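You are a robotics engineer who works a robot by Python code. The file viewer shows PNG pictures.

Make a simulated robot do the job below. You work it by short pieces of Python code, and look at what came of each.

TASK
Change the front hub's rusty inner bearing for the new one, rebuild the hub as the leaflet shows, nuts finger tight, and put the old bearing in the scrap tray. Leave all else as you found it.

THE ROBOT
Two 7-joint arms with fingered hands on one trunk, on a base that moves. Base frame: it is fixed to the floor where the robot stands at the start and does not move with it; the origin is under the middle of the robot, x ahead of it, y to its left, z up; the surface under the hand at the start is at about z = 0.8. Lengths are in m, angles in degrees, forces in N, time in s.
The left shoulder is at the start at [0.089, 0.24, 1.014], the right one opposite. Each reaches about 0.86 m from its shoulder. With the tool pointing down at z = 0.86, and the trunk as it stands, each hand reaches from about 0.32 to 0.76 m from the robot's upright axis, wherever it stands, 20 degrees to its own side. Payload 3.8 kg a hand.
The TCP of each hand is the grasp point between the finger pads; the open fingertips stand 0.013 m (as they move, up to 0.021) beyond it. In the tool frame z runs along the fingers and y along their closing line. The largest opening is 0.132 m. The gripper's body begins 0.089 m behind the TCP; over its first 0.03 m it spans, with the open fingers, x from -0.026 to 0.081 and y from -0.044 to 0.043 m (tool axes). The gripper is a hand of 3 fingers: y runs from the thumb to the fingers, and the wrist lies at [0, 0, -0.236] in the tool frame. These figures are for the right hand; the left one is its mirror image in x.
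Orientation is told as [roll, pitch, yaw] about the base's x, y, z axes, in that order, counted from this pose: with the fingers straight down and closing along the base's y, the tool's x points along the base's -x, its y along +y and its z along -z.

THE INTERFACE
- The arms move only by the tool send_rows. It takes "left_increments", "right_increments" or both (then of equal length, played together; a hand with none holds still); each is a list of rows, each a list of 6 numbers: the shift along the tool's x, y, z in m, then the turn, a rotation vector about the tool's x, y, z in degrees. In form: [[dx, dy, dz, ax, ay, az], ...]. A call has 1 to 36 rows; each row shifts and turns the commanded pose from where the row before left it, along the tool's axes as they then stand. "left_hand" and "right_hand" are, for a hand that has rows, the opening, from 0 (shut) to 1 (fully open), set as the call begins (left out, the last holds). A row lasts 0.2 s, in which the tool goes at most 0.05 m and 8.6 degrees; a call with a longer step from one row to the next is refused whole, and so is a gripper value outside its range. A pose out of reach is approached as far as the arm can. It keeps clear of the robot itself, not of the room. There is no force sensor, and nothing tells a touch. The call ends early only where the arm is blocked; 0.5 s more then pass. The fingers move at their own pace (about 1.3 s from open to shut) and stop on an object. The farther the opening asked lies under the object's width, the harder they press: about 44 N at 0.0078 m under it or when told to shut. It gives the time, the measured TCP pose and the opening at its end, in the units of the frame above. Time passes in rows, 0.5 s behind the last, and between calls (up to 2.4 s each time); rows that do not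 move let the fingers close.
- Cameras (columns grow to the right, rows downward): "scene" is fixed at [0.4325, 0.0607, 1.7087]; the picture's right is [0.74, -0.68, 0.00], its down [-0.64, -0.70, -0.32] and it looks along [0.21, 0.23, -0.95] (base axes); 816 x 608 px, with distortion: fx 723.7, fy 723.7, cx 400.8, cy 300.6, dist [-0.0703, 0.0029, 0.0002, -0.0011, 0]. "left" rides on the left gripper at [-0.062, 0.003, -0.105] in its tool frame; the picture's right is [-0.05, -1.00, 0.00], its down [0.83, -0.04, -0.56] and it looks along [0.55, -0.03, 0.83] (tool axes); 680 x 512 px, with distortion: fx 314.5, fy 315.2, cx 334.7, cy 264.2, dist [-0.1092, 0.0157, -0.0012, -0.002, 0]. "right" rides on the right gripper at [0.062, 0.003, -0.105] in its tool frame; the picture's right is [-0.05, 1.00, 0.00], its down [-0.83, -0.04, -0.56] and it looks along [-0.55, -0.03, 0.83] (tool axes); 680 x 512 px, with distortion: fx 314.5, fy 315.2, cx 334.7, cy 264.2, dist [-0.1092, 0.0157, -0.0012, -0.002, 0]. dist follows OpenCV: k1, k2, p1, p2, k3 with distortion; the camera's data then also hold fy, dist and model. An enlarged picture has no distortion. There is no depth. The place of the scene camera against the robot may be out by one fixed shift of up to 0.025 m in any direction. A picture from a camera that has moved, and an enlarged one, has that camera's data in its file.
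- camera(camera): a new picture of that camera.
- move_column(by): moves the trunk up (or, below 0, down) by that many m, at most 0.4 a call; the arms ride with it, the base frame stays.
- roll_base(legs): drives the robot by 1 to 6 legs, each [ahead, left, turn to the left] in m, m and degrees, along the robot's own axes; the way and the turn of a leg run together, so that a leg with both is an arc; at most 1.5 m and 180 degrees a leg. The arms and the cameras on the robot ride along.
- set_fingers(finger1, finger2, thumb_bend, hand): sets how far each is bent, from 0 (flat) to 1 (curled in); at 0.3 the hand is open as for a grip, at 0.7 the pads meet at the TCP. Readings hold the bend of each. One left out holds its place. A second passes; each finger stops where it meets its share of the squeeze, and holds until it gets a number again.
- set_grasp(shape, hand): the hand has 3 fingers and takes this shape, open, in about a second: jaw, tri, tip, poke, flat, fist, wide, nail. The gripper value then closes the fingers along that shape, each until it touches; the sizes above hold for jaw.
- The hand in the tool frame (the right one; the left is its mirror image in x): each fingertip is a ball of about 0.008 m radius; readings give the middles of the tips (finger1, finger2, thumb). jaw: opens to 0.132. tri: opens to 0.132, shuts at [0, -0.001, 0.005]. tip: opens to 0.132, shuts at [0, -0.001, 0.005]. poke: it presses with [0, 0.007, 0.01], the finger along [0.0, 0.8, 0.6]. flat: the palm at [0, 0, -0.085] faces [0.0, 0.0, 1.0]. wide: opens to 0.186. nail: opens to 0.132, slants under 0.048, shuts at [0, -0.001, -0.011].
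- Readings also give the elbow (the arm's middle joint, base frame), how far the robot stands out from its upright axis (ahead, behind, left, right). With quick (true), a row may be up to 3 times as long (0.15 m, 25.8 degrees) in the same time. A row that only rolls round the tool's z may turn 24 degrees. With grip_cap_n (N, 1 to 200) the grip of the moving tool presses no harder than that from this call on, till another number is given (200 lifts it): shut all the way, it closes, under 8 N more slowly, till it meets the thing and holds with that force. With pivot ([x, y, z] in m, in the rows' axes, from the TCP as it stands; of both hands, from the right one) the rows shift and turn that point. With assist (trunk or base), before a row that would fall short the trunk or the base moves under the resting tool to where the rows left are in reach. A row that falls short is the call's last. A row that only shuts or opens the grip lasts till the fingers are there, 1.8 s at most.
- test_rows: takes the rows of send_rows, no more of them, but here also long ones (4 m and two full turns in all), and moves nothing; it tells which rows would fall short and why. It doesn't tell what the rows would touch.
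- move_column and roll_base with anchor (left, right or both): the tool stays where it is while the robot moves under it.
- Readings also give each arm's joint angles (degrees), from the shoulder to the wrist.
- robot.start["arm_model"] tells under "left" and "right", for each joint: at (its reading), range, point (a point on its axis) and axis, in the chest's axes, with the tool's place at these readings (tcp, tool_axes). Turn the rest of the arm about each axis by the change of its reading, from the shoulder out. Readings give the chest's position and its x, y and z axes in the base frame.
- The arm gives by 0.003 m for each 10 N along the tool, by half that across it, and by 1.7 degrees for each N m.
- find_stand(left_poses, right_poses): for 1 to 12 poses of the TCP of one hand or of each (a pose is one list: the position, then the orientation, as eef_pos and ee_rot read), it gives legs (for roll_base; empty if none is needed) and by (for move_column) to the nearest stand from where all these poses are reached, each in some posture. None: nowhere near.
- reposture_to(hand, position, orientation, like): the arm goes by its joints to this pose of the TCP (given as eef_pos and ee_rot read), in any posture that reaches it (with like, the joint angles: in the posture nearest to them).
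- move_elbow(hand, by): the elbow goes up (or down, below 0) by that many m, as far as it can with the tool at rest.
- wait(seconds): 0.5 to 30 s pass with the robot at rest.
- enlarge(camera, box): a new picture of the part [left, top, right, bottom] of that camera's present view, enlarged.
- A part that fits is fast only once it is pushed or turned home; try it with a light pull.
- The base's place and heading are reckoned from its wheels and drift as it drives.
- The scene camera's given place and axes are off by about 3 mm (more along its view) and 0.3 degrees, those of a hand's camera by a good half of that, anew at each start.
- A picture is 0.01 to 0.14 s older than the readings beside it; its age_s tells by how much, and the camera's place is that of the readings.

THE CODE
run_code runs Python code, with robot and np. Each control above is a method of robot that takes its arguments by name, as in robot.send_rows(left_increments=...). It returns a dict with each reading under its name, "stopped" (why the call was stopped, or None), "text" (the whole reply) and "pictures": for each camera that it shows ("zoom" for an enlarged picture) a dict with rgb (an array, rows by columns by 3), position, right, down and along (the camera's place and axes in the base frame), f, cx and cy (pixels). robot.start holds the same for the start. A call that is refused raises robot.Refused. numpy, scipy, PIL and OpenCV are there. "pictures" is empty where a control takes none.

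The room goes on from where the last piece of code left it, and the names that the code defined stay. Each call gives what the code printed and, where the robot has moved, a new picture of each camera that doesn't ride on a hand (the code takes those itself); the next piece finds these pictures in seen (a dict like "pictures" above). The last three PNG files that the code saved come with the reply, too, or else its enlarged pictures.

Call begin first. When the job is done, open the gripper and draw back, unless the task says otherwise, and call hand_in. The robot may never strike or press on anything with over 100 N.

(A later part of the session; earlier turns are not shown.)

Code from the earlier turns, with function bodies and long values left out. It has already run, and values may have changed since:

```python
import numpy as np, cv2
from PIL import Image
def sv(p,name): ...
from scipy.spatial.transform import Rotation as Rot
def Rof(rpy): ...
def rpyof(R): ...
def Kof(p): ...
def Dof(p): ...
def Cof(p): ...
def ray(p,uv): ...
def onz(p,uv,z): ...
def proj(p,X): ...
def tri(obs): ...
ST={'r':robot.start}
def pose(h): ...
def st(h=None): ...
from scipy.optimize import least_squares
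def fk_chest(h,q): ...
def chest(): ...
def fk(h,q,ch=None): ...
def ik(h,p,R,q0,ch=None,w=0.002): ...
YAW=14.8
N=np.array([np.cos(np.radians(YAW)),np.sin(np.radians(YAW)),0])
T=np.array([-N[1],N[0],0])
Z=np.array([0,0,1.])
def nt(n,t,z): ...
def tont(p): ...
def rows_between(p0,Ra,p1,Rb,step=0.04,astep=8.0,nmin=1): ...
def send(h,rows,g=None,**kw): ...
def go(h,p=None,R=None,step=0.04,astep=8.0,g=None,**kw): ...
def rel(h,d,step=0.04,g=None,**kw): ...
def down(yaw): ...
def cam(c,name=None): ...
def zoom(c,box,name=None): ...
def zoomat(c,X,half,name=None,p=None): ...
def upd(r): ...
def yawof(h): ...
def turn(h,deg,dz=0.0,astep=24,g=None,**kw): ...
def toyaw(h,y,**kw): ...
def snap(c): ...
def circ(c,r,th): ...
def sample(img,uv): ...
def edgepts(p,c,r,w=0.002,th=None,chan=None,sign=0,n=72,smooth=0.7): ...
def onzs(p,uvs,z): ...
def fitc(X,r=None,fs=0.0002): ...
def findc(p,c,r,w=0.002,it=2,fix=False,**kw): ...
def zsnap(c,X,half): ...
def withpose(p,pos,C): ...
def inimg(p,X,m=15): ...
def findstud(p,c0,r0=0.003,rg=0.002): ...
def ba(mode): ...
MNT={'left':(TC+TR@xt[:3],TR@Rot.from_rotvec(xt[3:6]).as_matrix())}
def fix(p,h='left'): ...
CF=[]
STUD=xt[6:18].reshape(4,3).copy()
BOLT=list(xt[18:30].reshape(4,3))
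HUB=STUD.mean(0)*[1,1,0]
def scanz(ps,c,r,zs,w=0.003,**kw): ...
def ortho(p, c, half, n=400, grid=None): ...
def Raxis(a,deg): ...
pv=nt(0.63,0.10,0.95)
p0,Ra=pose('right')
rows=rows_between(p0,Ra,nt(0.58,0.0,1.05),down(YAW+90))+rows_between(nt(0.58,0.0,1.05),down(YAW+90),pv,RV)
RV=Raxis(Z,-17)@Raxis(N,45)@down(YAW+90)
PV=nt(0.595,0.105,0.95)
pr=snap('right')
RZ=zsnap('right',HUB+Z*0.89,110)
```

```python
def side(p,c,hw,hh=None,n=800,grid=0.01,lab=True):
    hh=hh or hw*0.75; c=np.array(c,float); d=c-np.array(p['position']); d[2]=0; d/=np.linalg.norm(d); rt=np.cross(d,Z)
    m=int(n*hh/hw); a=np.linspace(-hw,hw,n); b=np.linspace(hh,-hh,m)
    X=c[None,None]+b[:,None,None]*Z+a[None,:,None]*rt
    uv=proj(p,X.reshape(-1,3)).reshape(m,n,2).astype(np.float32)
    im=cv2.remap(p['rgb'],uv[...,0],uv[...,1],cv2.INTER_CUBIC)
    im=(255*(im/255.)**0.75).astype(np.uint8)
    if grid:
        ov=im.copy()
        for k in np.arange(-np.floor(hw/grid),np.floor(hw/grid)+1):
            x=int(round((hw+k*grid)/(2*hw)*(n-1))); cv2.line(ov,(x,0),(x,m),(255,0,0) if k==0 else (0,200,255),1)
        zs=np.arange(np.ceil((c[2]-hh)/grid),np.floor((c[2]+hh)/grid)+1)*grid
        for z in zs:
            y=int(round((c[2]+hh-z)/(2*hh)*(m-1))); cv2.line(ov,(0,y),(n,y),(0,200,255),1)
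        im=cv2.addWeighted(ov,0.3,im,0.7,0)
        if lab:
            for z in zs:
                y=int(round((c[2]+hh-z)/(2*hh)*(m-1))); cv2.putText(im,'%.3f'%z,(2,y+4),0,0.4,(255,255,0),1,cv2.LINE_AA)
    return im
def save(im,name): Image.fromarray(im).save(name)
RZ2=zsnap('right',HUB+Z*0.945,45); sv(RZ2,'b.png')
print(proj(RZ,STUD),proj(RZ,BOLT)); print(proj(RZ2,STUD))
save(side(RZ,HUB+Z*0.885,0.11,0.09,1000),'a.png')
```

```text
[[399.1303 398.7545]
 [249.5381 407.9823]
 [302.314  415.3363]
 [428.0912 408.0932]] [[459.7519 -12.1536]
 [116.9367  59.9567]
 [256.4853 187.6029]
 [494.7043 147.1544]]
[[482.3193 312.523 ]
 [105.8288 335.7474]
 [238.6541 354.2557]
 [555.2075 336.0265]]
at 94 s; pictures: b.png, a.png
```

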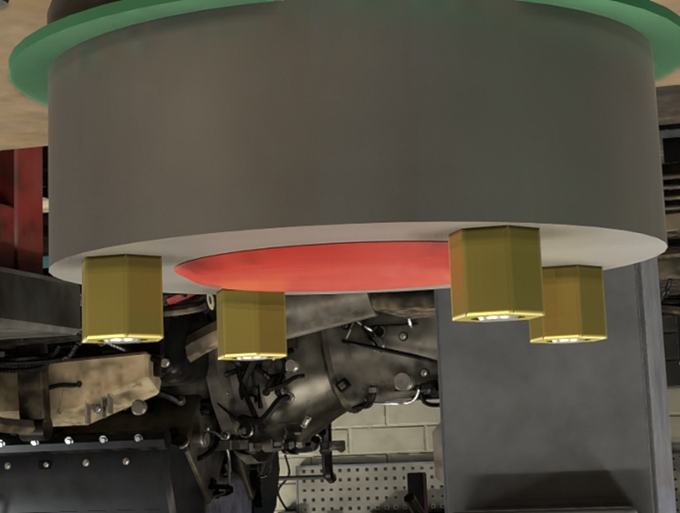

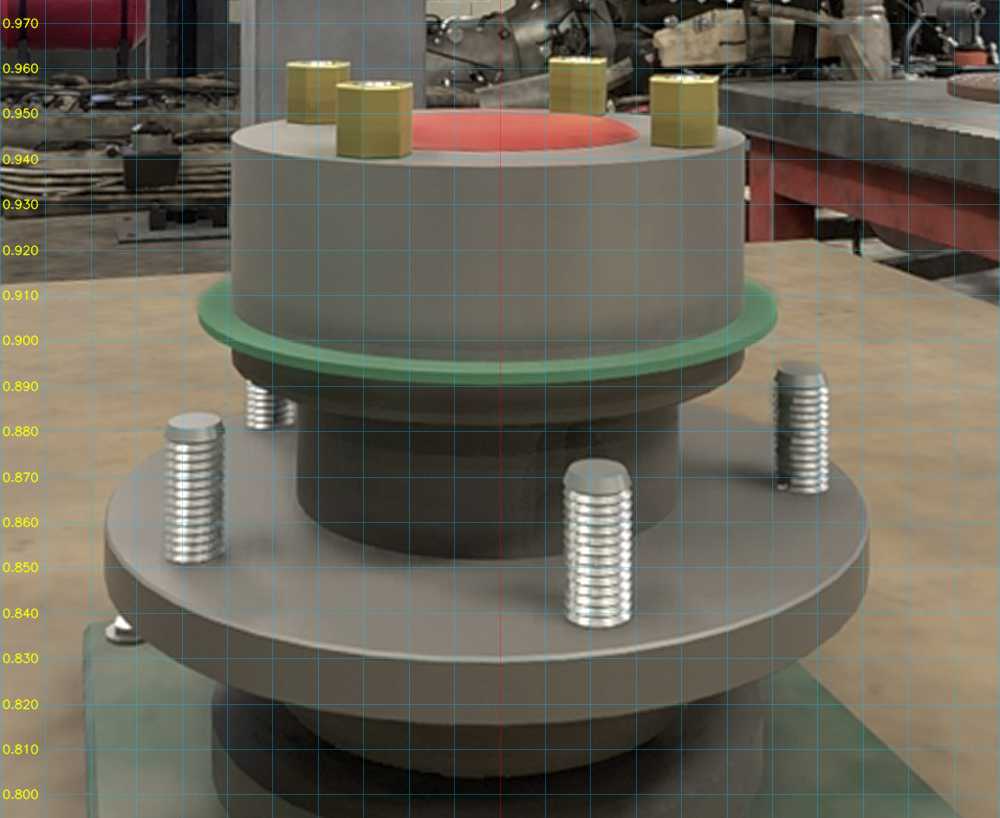

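```python
ob=[(RZ2,STUD[0],(497,317),1),(RZ2,STUD[1],(122,339.5),1),(RZ2,STUD[2],(251,356),1),(RZ2,STUD[3],(568,339.5),1),(RZ,np.r_[BOLT[1][:2],0.813]+[0.0005,0.0012,0],(127,71),2),(RZ,BOLT[3],(503,148),2)]
def corr(p,x): 
    C=Cof(p); return withpose(p,p['position']+C@x[:3],C@Rot.from_rotvec(x[3:6]).as_matrix())
def f(x): return np.r_[np.concatenate([(proj(corr(p,x),X)[0]-uv)/s for p,X,uv,s in ob]),x[:3]/0.002,x[3:]/0.004]
s=least_squares(f,np.zeros(6),x_scale=1e-3); print(s.x,s.fun); XR=s.x
q=corr(RZ,XR); MNT['right']=(RZ['R'].T@(q['position']-RZ['tcp']),RZ['R'].T@Cof(q)); RPOSE=(q['position'],Cof(q))
def rview(X,half,fixed=True):
    p=zsnap('right',X,half); return withpose(p,*RPOSE) if fixed else fix(p,'right')
def lview(X,half):
    return fix(zsnap('left',X,half))
r=upd(robot.set_grasp(shape='tri',hand='left'))
go('left',STUD[0]*[1,1,0]+Z*1.02,down(190),g=0.22); toyaw('left',YAW-120-1)
go('left',STUD[0]*[1,1,0]+Z*0.98,down(YAW-121)); upd(robot.wait(seconds=0.5)); st('left'); print(STUD[0],ST['r']['left_fingertips'])
save(side(rview(STUD[0]+Z*0.01,45),STUD[0]+Z*0.01,0.04),'a.png'); sv(lview(STUD[0],80),'b.png')
```

```text
[-0.0019 -0.0012 -0.0012 -0.0015 -0.0025 -0.0028] [ 0.2717  0.1834 -0.4712 -0.8045  0.8159  0.4889 -0.0952  0.1161 -1.3469 -0.1577 -1.5282  0.5231 -0.9396 -0.6088 -0.5797 -0.3824 -0.6317 -0.7008]
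left [0.5314 0.4175 0.9812] [0.2, 0.2, -105.8] w 0.0303 q [103.0, 44.7, -83.6, 89.1, -79.7, 82.8, -145.6] t 100.6
[0.5322 0.4176 0.959 ] [[-0.0122, 0.0223, 0.0052], [0.0109, 0.0214, 0.0048], [0.0005, -0.0237, 0.0039]]
at 101 s; pictures: scene, a.png, b.png
```

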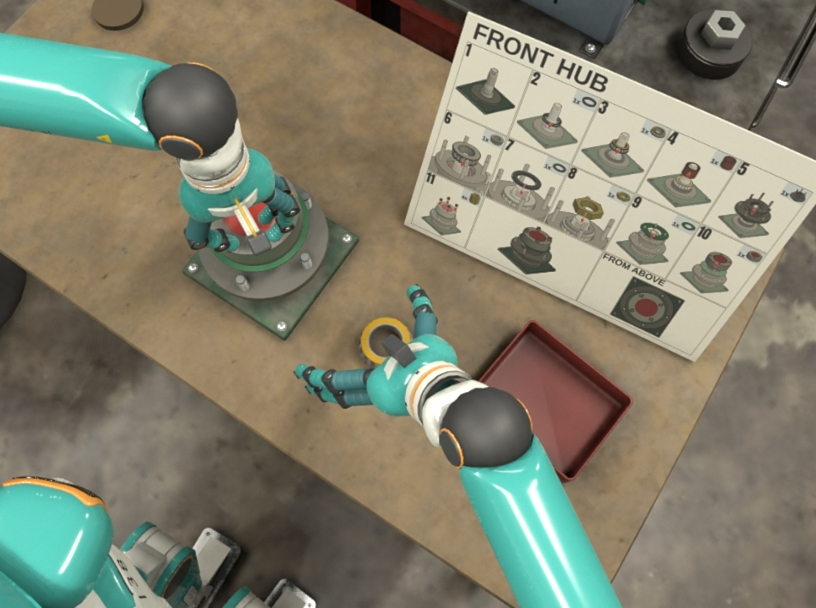

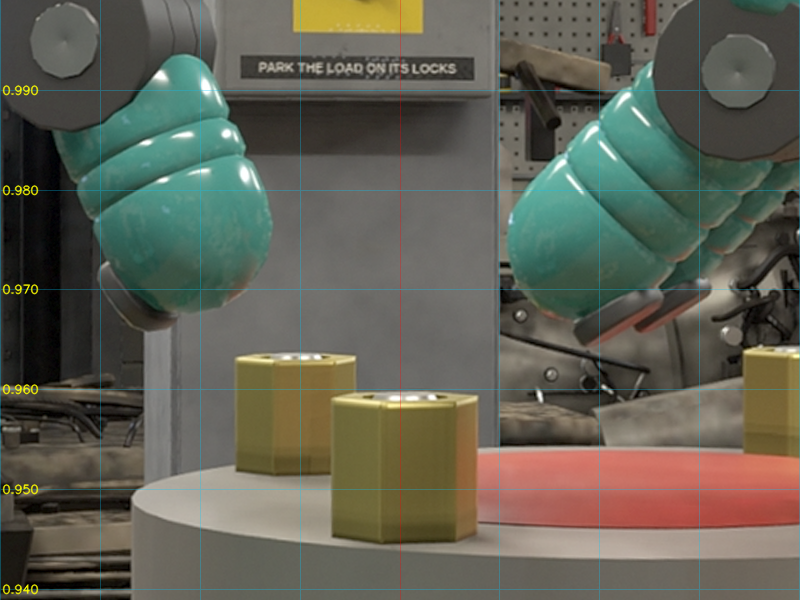

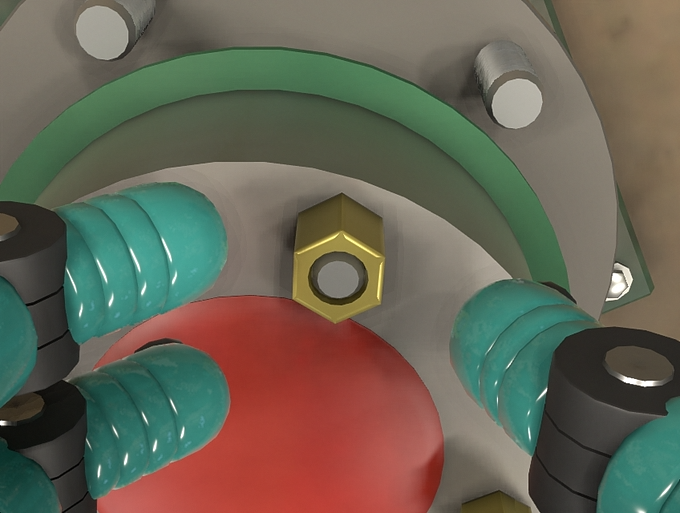

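```python
def tips(h='left'):
    r=ST['r']; print('w',r[h+'_grip_width'],r[h+'_bend'],r[h+'_fingertips'])
send('left',[[0]*6],g=0.2)
go('left',STUD[0]*[1,1,0]+Z*0.962,down(YAW-121),step=0.006); st('left')
r=send('left',[[0]*6]*3,g=0,grip_cap_n=12); st('left'); tips(); upd(robot.wait(seconds=0.5)); tips()
save(side(rview(STUD[0]+Z*0.0,40),STUD[0]+Z*0.0,0.03),'a.png'); sv(lview(STUD[0],70),'b.png')
```

```text
left [0.5327 0.4176 0.9627] [0.1, 0.0, -106.1] w 0.0264 q [101.3, 44.1, -84.2, 88.9, -81.0, 81.4, -146.0] t 102.6
left [0.5331 0.4176 0.9621] [0.2, 0.0, -106.1] w 0.0001 q [101.3, 44.2, -84.2, 89.1, -81.0, 81.3, -145.9] t 104.7
w 0.0001 [0.72, 0.72, 0.7] [[-0.0112, 0.0037, 0.0048], [0.0122, 0.0046, 0.0043], [-0.0001, -0.0076, 0.0051]]
w 0.0001 [0.72, 0.72, 0.7] [[-0.0112, 0.0037, 0.0048], [0.0122, 0.0046, 0.0043], [-0.0004, -0.0082, 0.0046]]
at 105 s; pictures: scene, a.png, b.png
```

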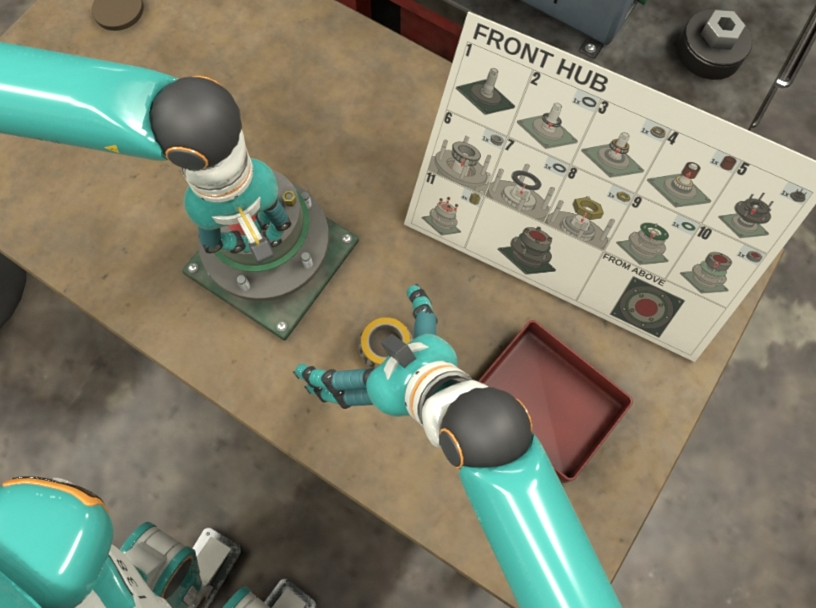

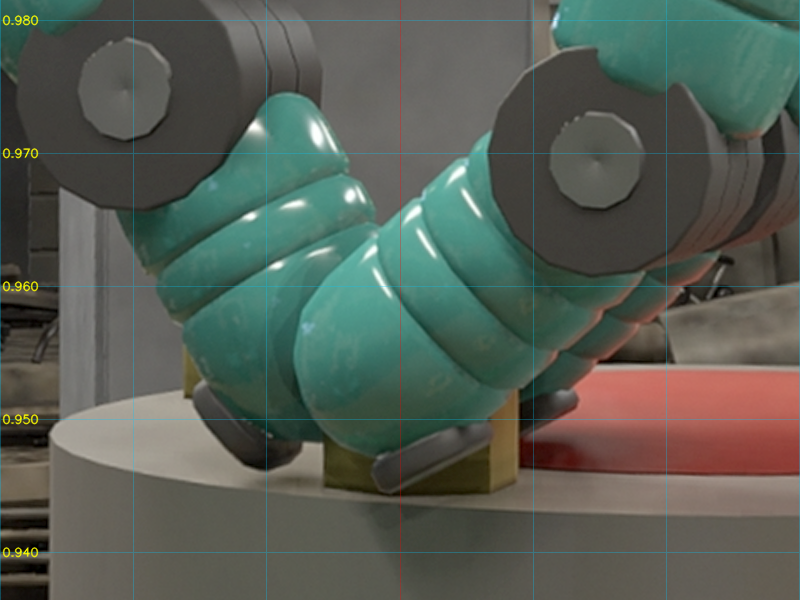

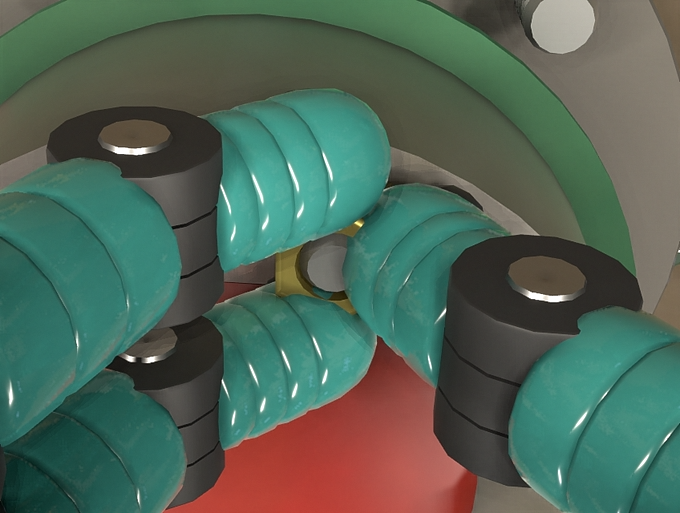

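```python
p=lview(STUD[0],70); X=onz(p,(329,262),0.959); tp,R=pose('left'); print(X,STUD[0],R.T@(X-tp))
im=p['rgb'].copy()
for t in ST['r']['left_fingertips']:
    Xt=tp+R@np.array(t); uv=proj(p,Xt)[0]; rad=0.008*p['f']/((Xt-p['position'])@p['along']); cv2.circle(im,tuple(int(v) for v in uv),int(rad),(255,0,0),1)
save(im,'a.png')
sv(zoomat('scene',HUB+Z*0.95,60),'b.png')
```

```text
[0.5346 0.4166 0.959 ] [0.5322 0.4176 0.959 ] [-0.0006  0.0017  0.0031]
at 105 s; pictures: a.png, b.png
```

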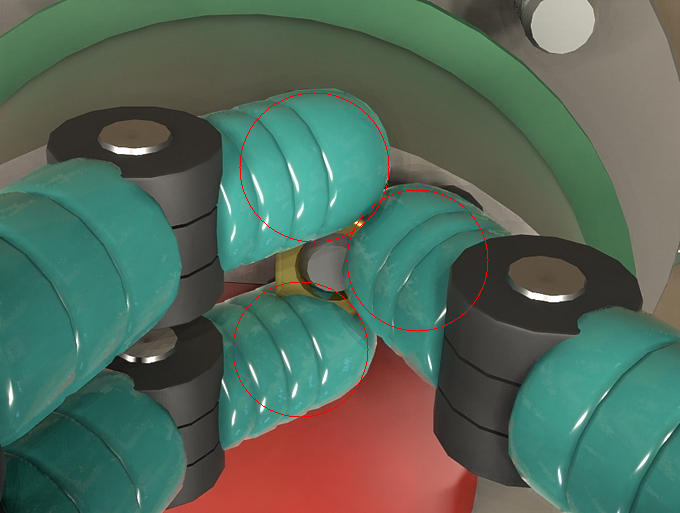

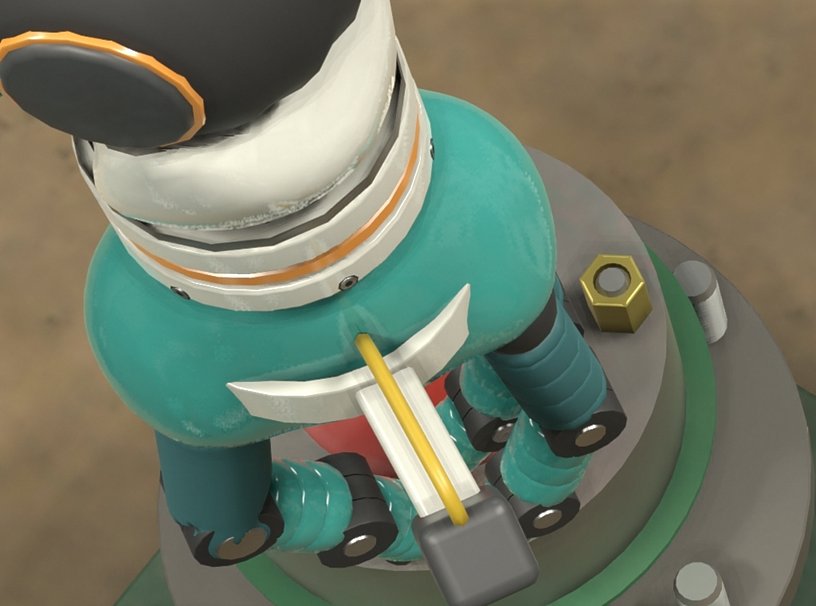

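```python
send('left',[[0]*6],g=0.2); 
p=lview(STUD[0],70); b=findstud(p,np.r_[X[:2],0.959]); tp,R=pose('left'); print(b,R.T@(b[0]-tp))
ims=[p['rgb']]
for cap in (2,4,7):
    r=send('left',[[0]*6]*3,g=0,grip_cap_n=cap); upd(robot.wait(seconds=1)); print(cap); tips(); ims.append(lview(STUD[0],70)['rgb'])
    send('left',[[0]*6],g=0.2)
save(np.vstack([np.hstack(ims[:2]),np.hstack(ims[2:])]),'a.png')
```

```text
(array([0.533 , 0.4183, 0.959 ]), np.float64(0.002981812492926434), np.float64(1.4361143633512914e-05)) [-0.0002  0.0006  0.0028]
2
w 0.0002 [0.72, 0.71, 0.69] [[-0.0116, 0.0026, 0.0046], [0.0126, 0.0059, 0.0061], [-0.0006, -0.009, 0.0049]]
4
w 0.0 [0.71, 0.71, 0.7] [[-0.0121, 0.0037, 0.0048], [0.0115, 0.0059, 0.0052], [0.0, -0.008, 0.0047]]
7
w 0.0 [0.72, 0.71, 0.7] [[-0.0114, 0.0036, 0.0048], [0.0116, 0.0047, 0.0051], [0.0001, -0.008, 0.0038]]
at 121 s; pictures: scene, a.png
```

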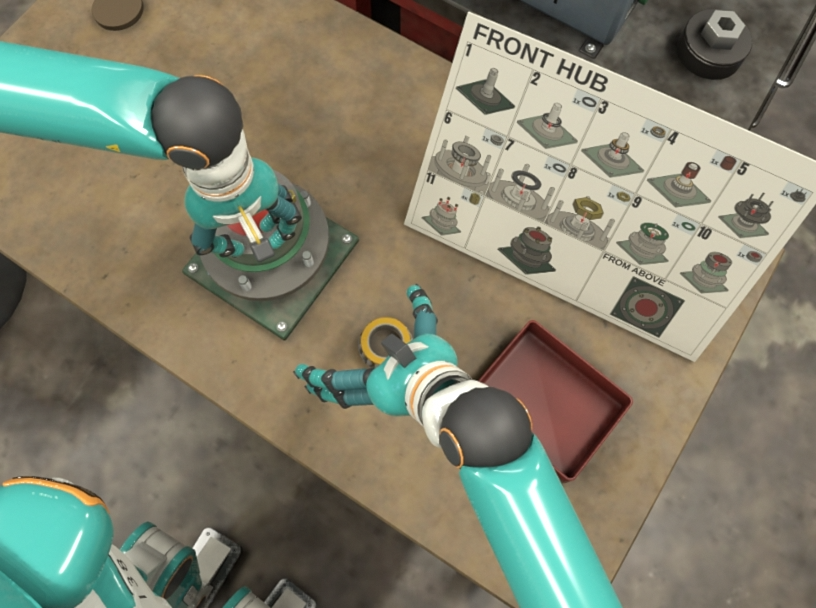

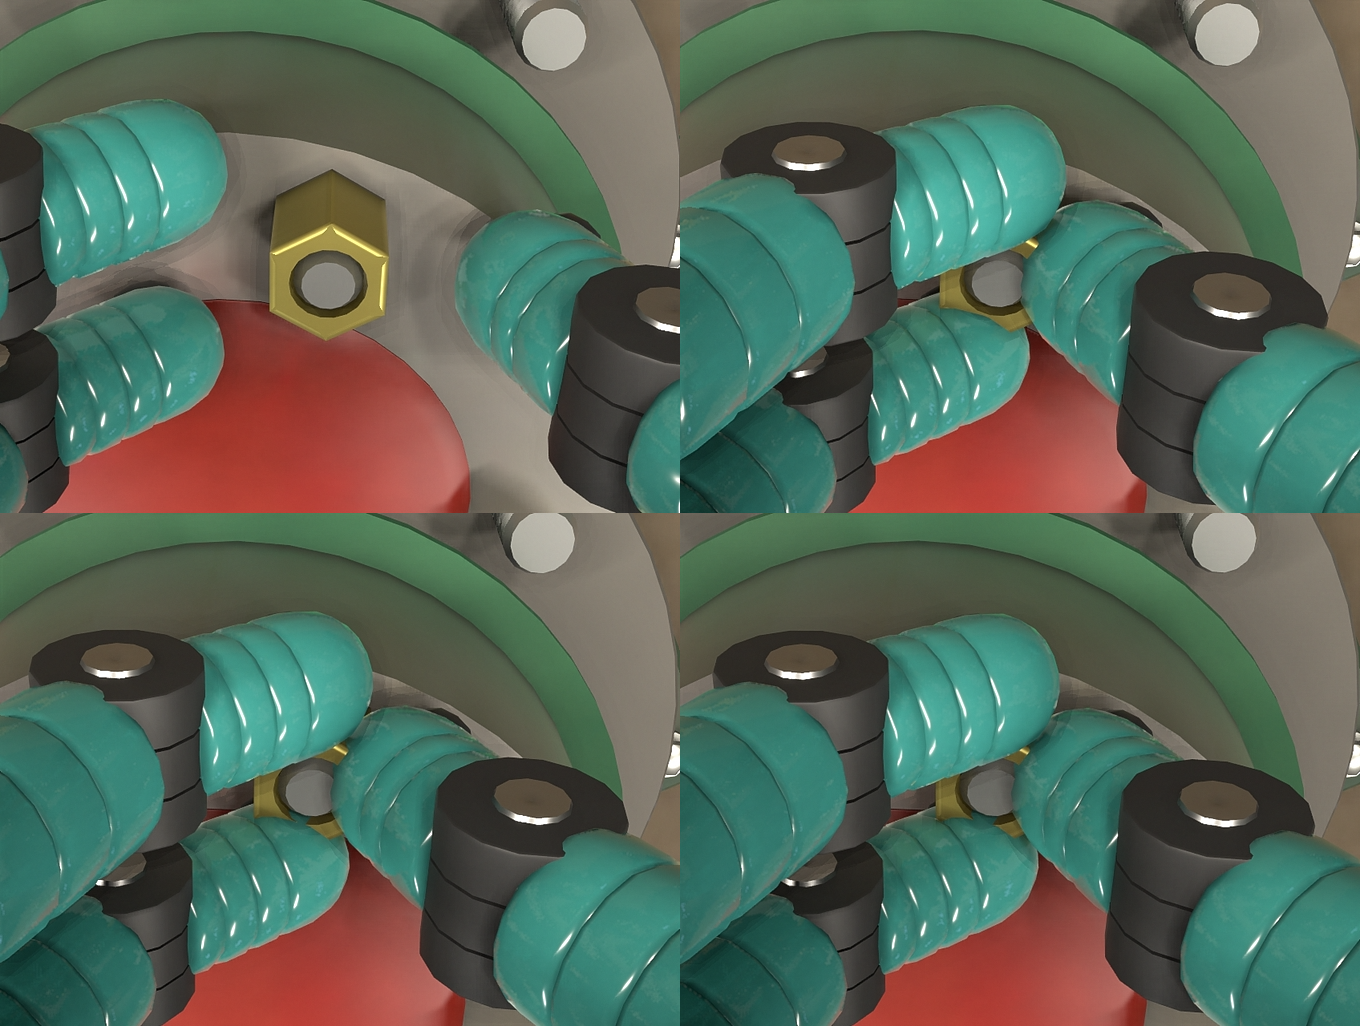

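```python
go('left',pose('left')[0]+Z*0.03)
upd(robot.set_grasp(shape='tip',hand='left'))
send('left',[[0]*6],g=0.2,grip_cap_n=200)
for g in (0.1,0.07,0.04,0.01):
    send('left',[[0]*6]*2,g=g); print('air',g,end=' '); tips()
send('left',[[0]*6],g=0.2)
p=lview(STUD[0],70); b=findstud(p,np.r_[X[:2],0.959]); print(b); S=b[0]
R=down(YAW-120); go('left',S*[1,1,0]+Z*0.962-R[:,1]*0.002,R,step=0.008); st('left')
ims=[]
for g in (0.1,0.07,0.04,0.01):
    send('left',[[0]*6]*2,g=g); print(g,end=' '); tips(); ims.append(lview(STUD[0],70)['rgb'])
save(np.vstack([np.hstack(ims[:2]),np.hstack(ims[2:])]),'a.png')
```

```text
air 0.1 w 0.0141 [0.66, 0.66, 0.66] [[-0.012, 0.0147, 0.0054], [0.0113, 0.0146, 0.0046], [-0.0006, -0.0153, 0.004]]
air 0.07 w 0.0088 [0.67, 0.67, 0.67] [[-0.0125, 0.0122, 0.0048], [0.012, 0.0118, 0.0053], [0.0004, -0.0141, 0.0041]]
air 0.04 w 0.0058 [0.7, 0.71, 0.69] [[-0.0122, 0.0083, 0.0031], [0.012, 0.0083, 0.0043], [-0.0005, -0.0079, 0.0024]]
air 0.01 w 0.0 [0.79, 0.79, 0.81] [[-0.0114, -0.0093, -0.0028], [0.0115, -0.0095, -0.0025], [-0.0001, 0.0104, -0.0057]]
(array([0.5346, 0.4165, 0.959 ]), np.float64(0.002980600200968946), np.float64(1.0603949661710035e-05))
left [0.532  0.4174 0.9607] [0.0, -0.1, -105.6] w 0.0268 q [101.0, 44.0, -83.7, 89.0, -81.2, 81.7, -145.3] t 134.3
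0.1 w 0.0111 [0.7, 0.7, 0.67] [[-0.0117, 0.0092, 0.0043], [0.0122, 0.0102, 0.0034], [0.0004, -0.0115, 0.0009]]
0.07 w 0.0083 [0.7, 0.69, 0.68] [[-0.0117, 0.0092, 0.0043], [0.0121, 0.0104, 0.004], [0.0006, -0.0108, 0.0028]]
0.04 w 0.0067 [0.7, 0.7, 0.68] [[-0.0114, 0.0083, 0.0045], [0.0113, 0.0077, 0.0042], [0.0006, -0.0108, 0.0028]]
0.01 w 0.006 [0.71, 0.71, 0.68] [[-0.0126, 0.0074, 0.0039], [0.0116, 0.0072, 0.0027], [0.0001, -0.0083, 0.0012]]
at 138 s; pictures: scene, a.png
```

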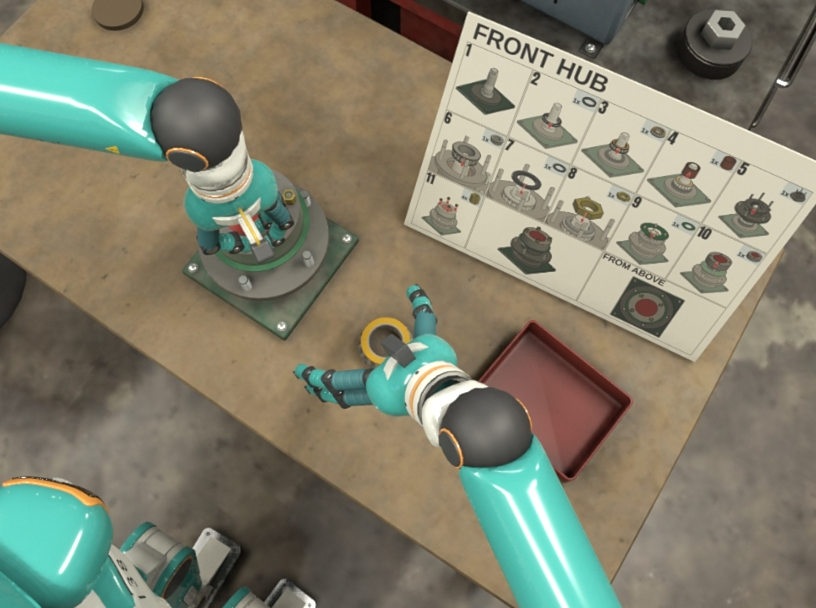

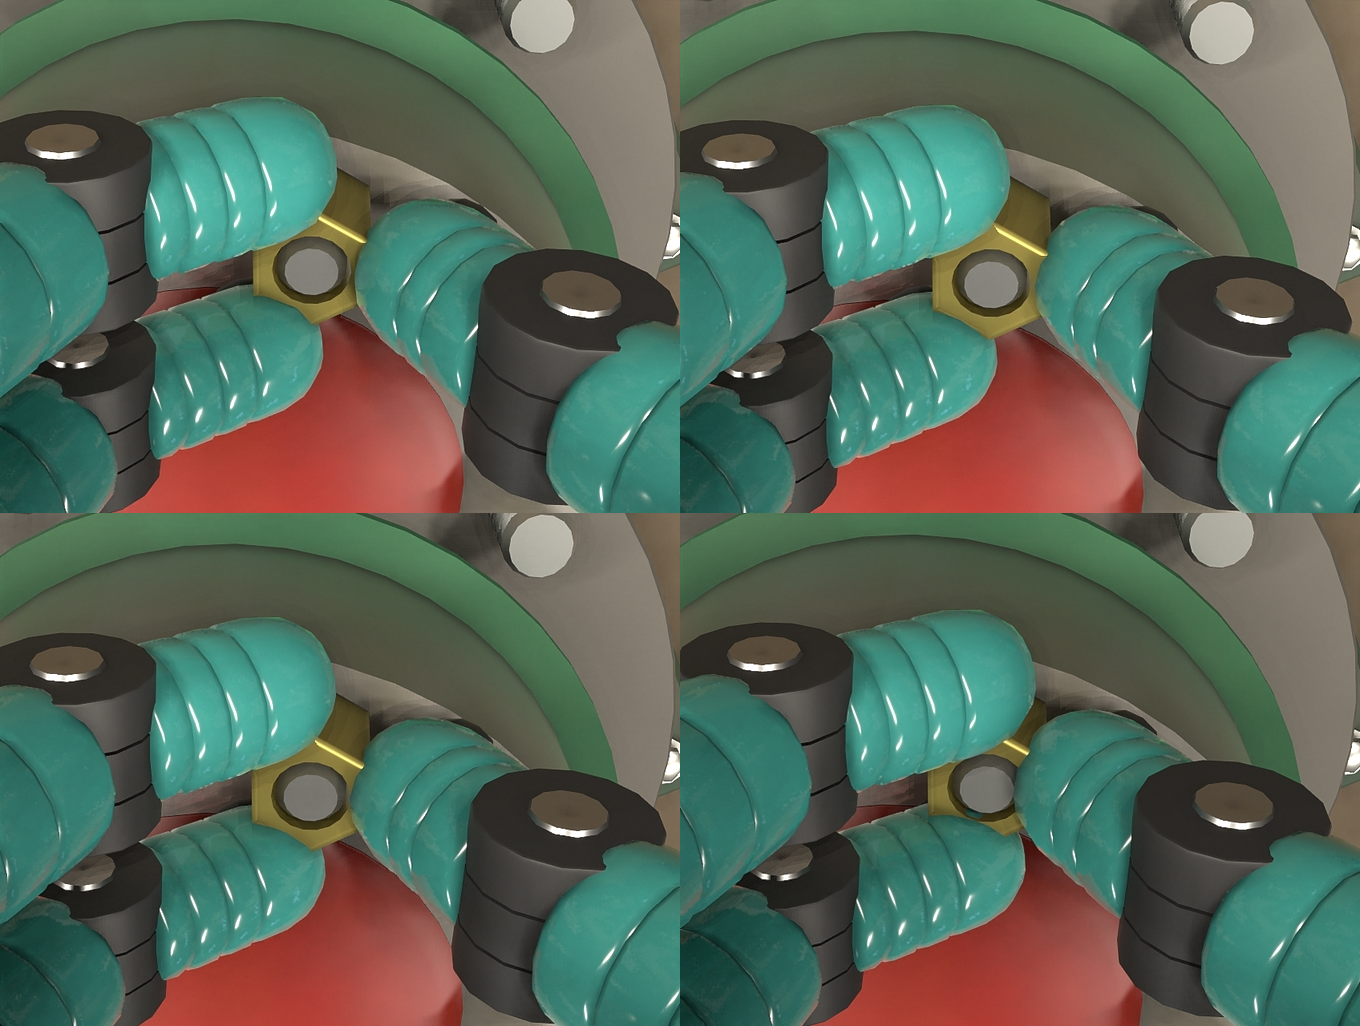

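```python
send('left',[[0]*6],g=0.2)
send('left',[[0]*6]*2,g=0.045); tips()
p=lview(STUD[0],70); b=findstud(p,S); tp,R=pose('left'); print(b,R.T@(b[0]-tp))
PIV=[0,0.0025,0]
try: r=turn('left',120,dz=0.0004,astep=15,pivot=PIV)
except robot.Refused as ex: print(ex); r=turn('left',120,dz=0.0004,astep=8,pivot=PIV)
st('left'); tips(); print(r['text'][-900:])
p1=lview(STUD[0],70)
a=side(rview(S,40),S,0.03)
send('left',[[0]*6],g=0.2)
p2=lview(STUD[0],70)
save(np.hstack([p1['rgb'],p2['rgb']]),'a.png'); save(np.hstack([a,side(rview(S,40),S,0.03)]),'b.png')
```

```text
w 0.0135 [0.71, 0.71, 0.67] [[-0.012, 0.0078, 0.0017], [0.0122, 0.0076, 0.0021], [-0.0015, -0.008, 0.0002]]
(array([0.5344, 0.4157, 0.959 ]), np.float64(0.002945420907000614), np.float64(1.6623344583864812e-05)) [-0.0004  0.004   0.0003]
left [0.5365 0.4142 0.9616] [0.0, -0.1, 14.4] w 0.0125 q [105.6, 43.1, -91.0, 87.8, -76.7, 76.8, -26.3] t 142.7
w 0.0125 [0.71, 0.71, 0.67] [[-0.0117, 0.0079, 0.0026], [0.0122, 0.0076, 0.0021], [-0.0015, -0.008, 0.0002]]
ip
left_bend: [0.71, 0.71, 0.67]
left_fingertips: [[-0.0117, 0.0079, 0.0026], [0.0122, 0.0076, 0.0021], [-0.0015, -0.008, 0.0002]]
left_joint angles: [105.6, 43.1, -91.0, 87.8, -76.7, 76.8, -26.3]
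left_elbow: [0.326, 0.614, 1.262]
right_eef_pos: [0.5499, 0.2538, 0.9497]
right_ee_rot: [0.1, -44.9, 87.8]
right_grip_width: 0.1323
right_shape: jaw
right_bend: [0.3, 0.3, 0.3]
right_fingertips: [[0.0111, 0.0743, 0.0054], [-0.0119, 0.0744, 0.0044], [0.0, -0.0752, 0.0043]]
right_joint angles: [58.0, 63.2, -48.9, 112.3, 91.4, -50.9, -110.5]
right_elbow: [0.4249, -0.1862, 1.1057]
left joints allow a turn about the tool's z of: [140.0, -230.0]
trunk travel left (down, up): [-0.473, 0.008]
robot x, y, heading: [0.0742, 0.2196, 14.8]
stands out: [0.58, 0.28, 0.393, 0.552]
chest position: [0.0669, 0.2132, 1.1767]
chest axes: [[0.9546, 0.2514, -0.16], [-0.2547, 0.967, 0.0003], [0.1548, 0.0404, 0.9871]]
at 144 s; pictures: scene, a.png, b.png
```

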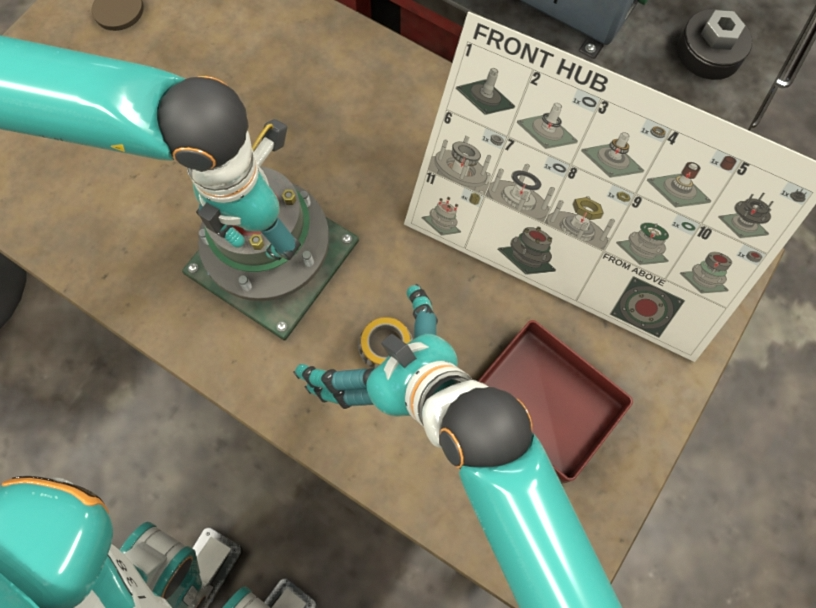

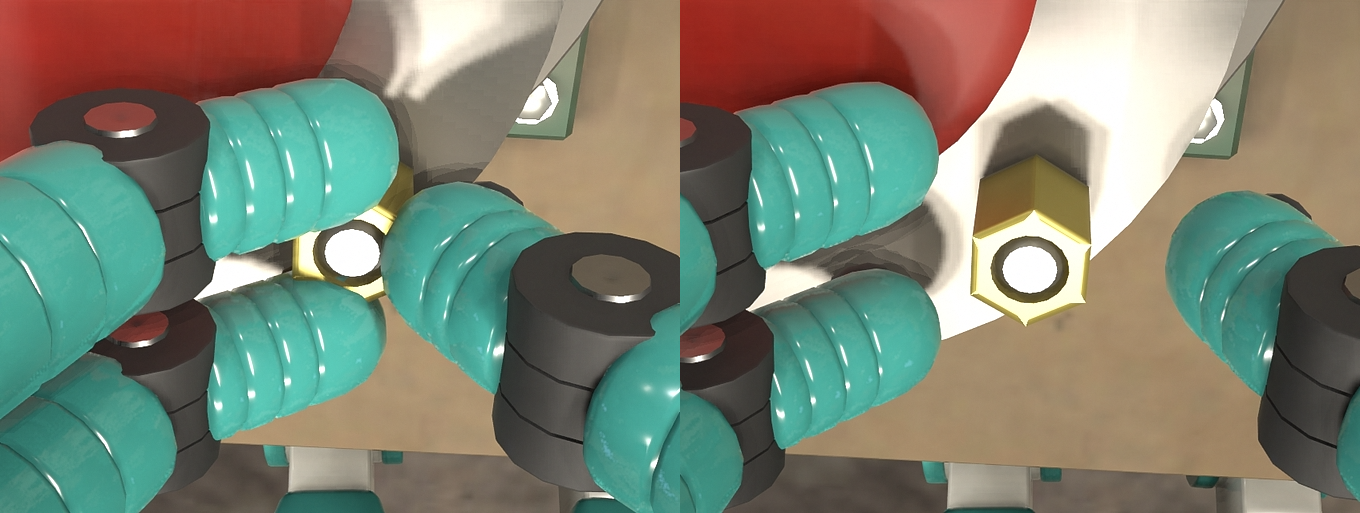

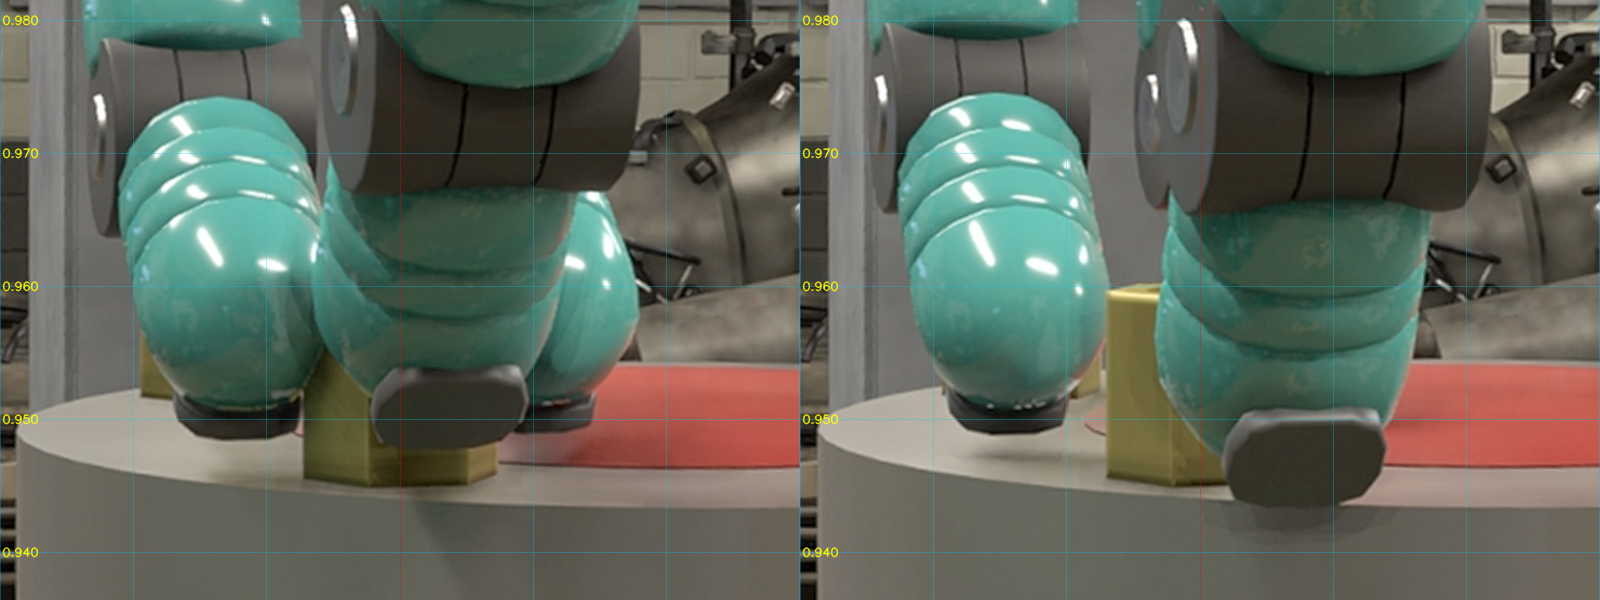

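```python
send('left',[[0]*6]*2,g=0.075); tips()
r=turn('left',180,dz=0.0005,astep=15,pivot=PIV); tips(); st('left')
p1=lview(S,70)
send('left',[[0]*6],g=0.2)
turn('left',-300,astep=24,pivot=PIV); st('left'); upd(robot.wait(seconds=0.5))
p2=lview(S,70)
save(np.hstack([p1['rgb'],p2['rgb']]),'a.png'); save(side(rview(S,40),S,0.02,grid=0.002),'b.png')
```

```text
w 0.0103 [0.7, 0.7, 0.68] [[-0.0116, 0.009, 0.0028], [0.0123, 0.009, 0.0046], [0.0004, -0.0103, 0.0012]]
w 0.0102 [0.67, 0.67, 0.67] [[-0.0111, 0.0119, 0.0048], [0.0122, 0.0133, 0.0053], [0.0002, -0.0129, 0.0042]]
left [0.5337 0.4188 0.9609] [0.2, -0.2, -165.1] w 0.0102 q [117.4, 41.9, -109.6, 87.7, -63.0, 64.9, 148.4] t 148.4
left [0.5324 0.4185 0.9626] [-0.1, 0.2, -105.6] w 0.0282 q [101.7, 44.0, -84.6, 88.8, -80.7, 81.4, -145.4] t 152.2
at 153 s; pictures: scene, a.png, b.png
```

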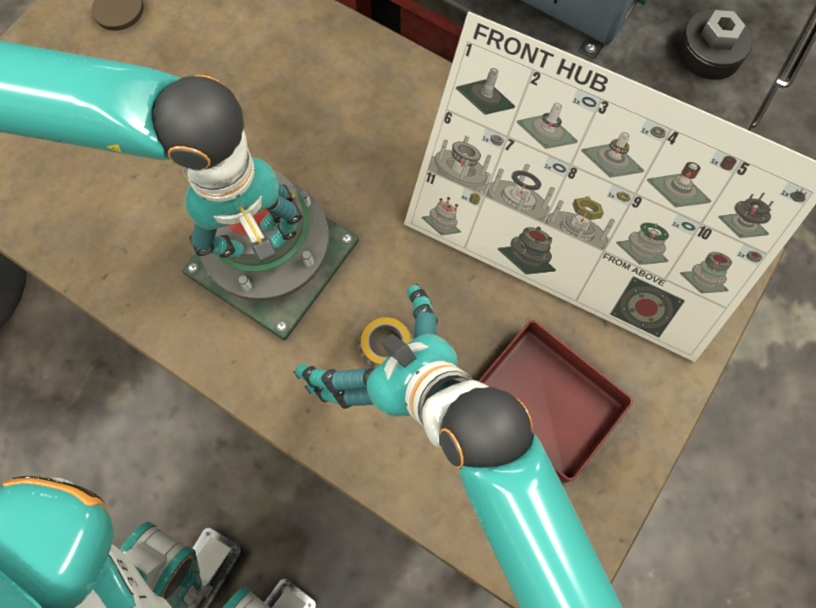

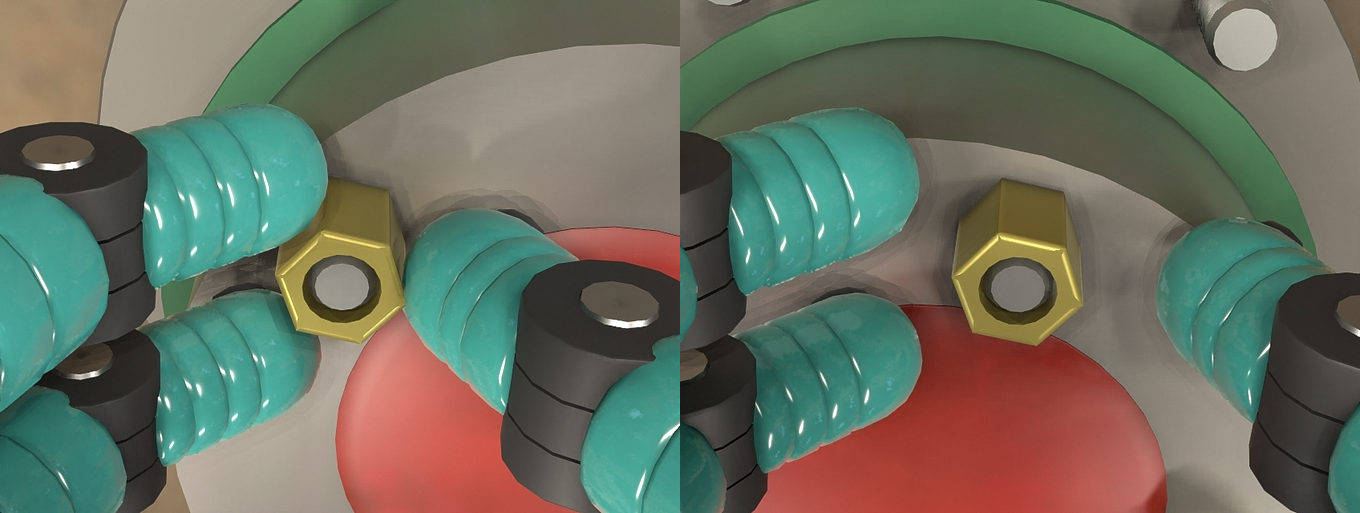

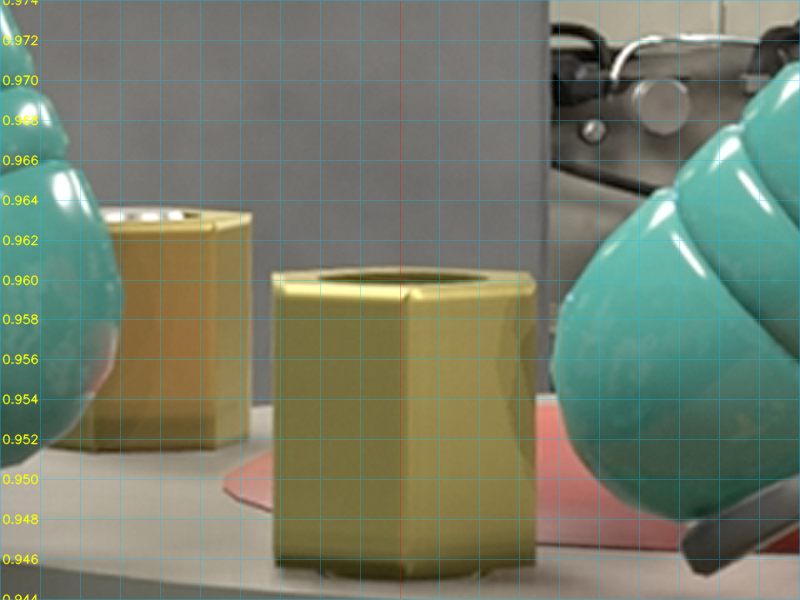

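```python
def yellow(im):
    f=im.astype(float)+1; return (f[...,2]<0.68*f[...,1])&(f[...,1]>0.72*f[...,0])&(f[...,1]<1.08*f[...,0])&(f[...,1]>35)
def nutz(S,z0,show=None):
    c=np.r_[S[:2],z0-0.005]; p=rview(c,40); hw=0.016; im=side(p,c,hw,hw,320,grid=None); m=yellow(im)
    col=m[:,130:190].mean(1)>0.6; zs=np.linspace(c[2]+hw,c[2]-hw,320)
    # longest run
    best=(0,0); i=0
    while i<320:
        if col[i]:
            j=i
            while j<320 and col[j:j+12].any(): j+=1
            if j-i>best[1]-best[0]: best=(i,j)
            i=j
        i+=1
    return zs[best[0]],zs[min(best[1],319)],side(p,c,hw,hw,320,grid=0.004)
def cyc(deg,g=0.05,pitch=0.00125):
    send('left',[[0]*6]*2,g=g); w0=ST['r']['left_grip_width']
    turn('left',deg,dz=pitch*deg/360,astep=20,pivot=PIV); w1=ST['r']['left_grip_width']
    return w0,w1
def back(deg):
    send('left',[[0]*6],g=0.2); turn('left',deg,astep=24,pivot=PIV)
ims=[]; zt=0.960
t=nutz(S,zt); print(t[:2]); ims.append(t[2])
for k in range(3):
    w=cyc(300); back(-300); t=nutz(S,zt); zt+=0.001; print(w,t[:2]); ims.append(t[2]); st('left')
save(np.hstack(ims),'a.png'); sv(lview(S,70),'b.png')
```

```text
(np.float64(0.9602664576802508), np.float64(0.9449184952978056))
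(0.0054, 0.0074) (np.float64(0.9591630094043887), np.float64(0.9438150470219435))
left [0.5327 0.4165 0.9631] [-0.2, 0.2, -105.4] w 0.0263 q [101.7, 44.0, -84.3, 88.9, -80.8, 81.7, -145.1] t 161.7
(0.0063, 0.0075) (np.float64(0.9594608150470219), np.float64(0.9441128526645768))
left [0.5312 0.4165 0.965 ] [0.0, 0.0, -105.6] w 0.0258 q [100.8, 44.0, -82.7, 88.9, -81.5, 82.7, -145.1] t 170.1
(0.0063, 0.007) (np.float64(0.9594576802507837), np.float64(0.9440094043887147))
left [0.5329 0.4173 0.9663] [-0.2, -0.1, -105.8] w 0.026 q [100.8, 44.0, -82.6, 88.6, -81.3, 82.9, -145.7] t 178.7
at 179 s; pictures: scene, a.png, b.png
```

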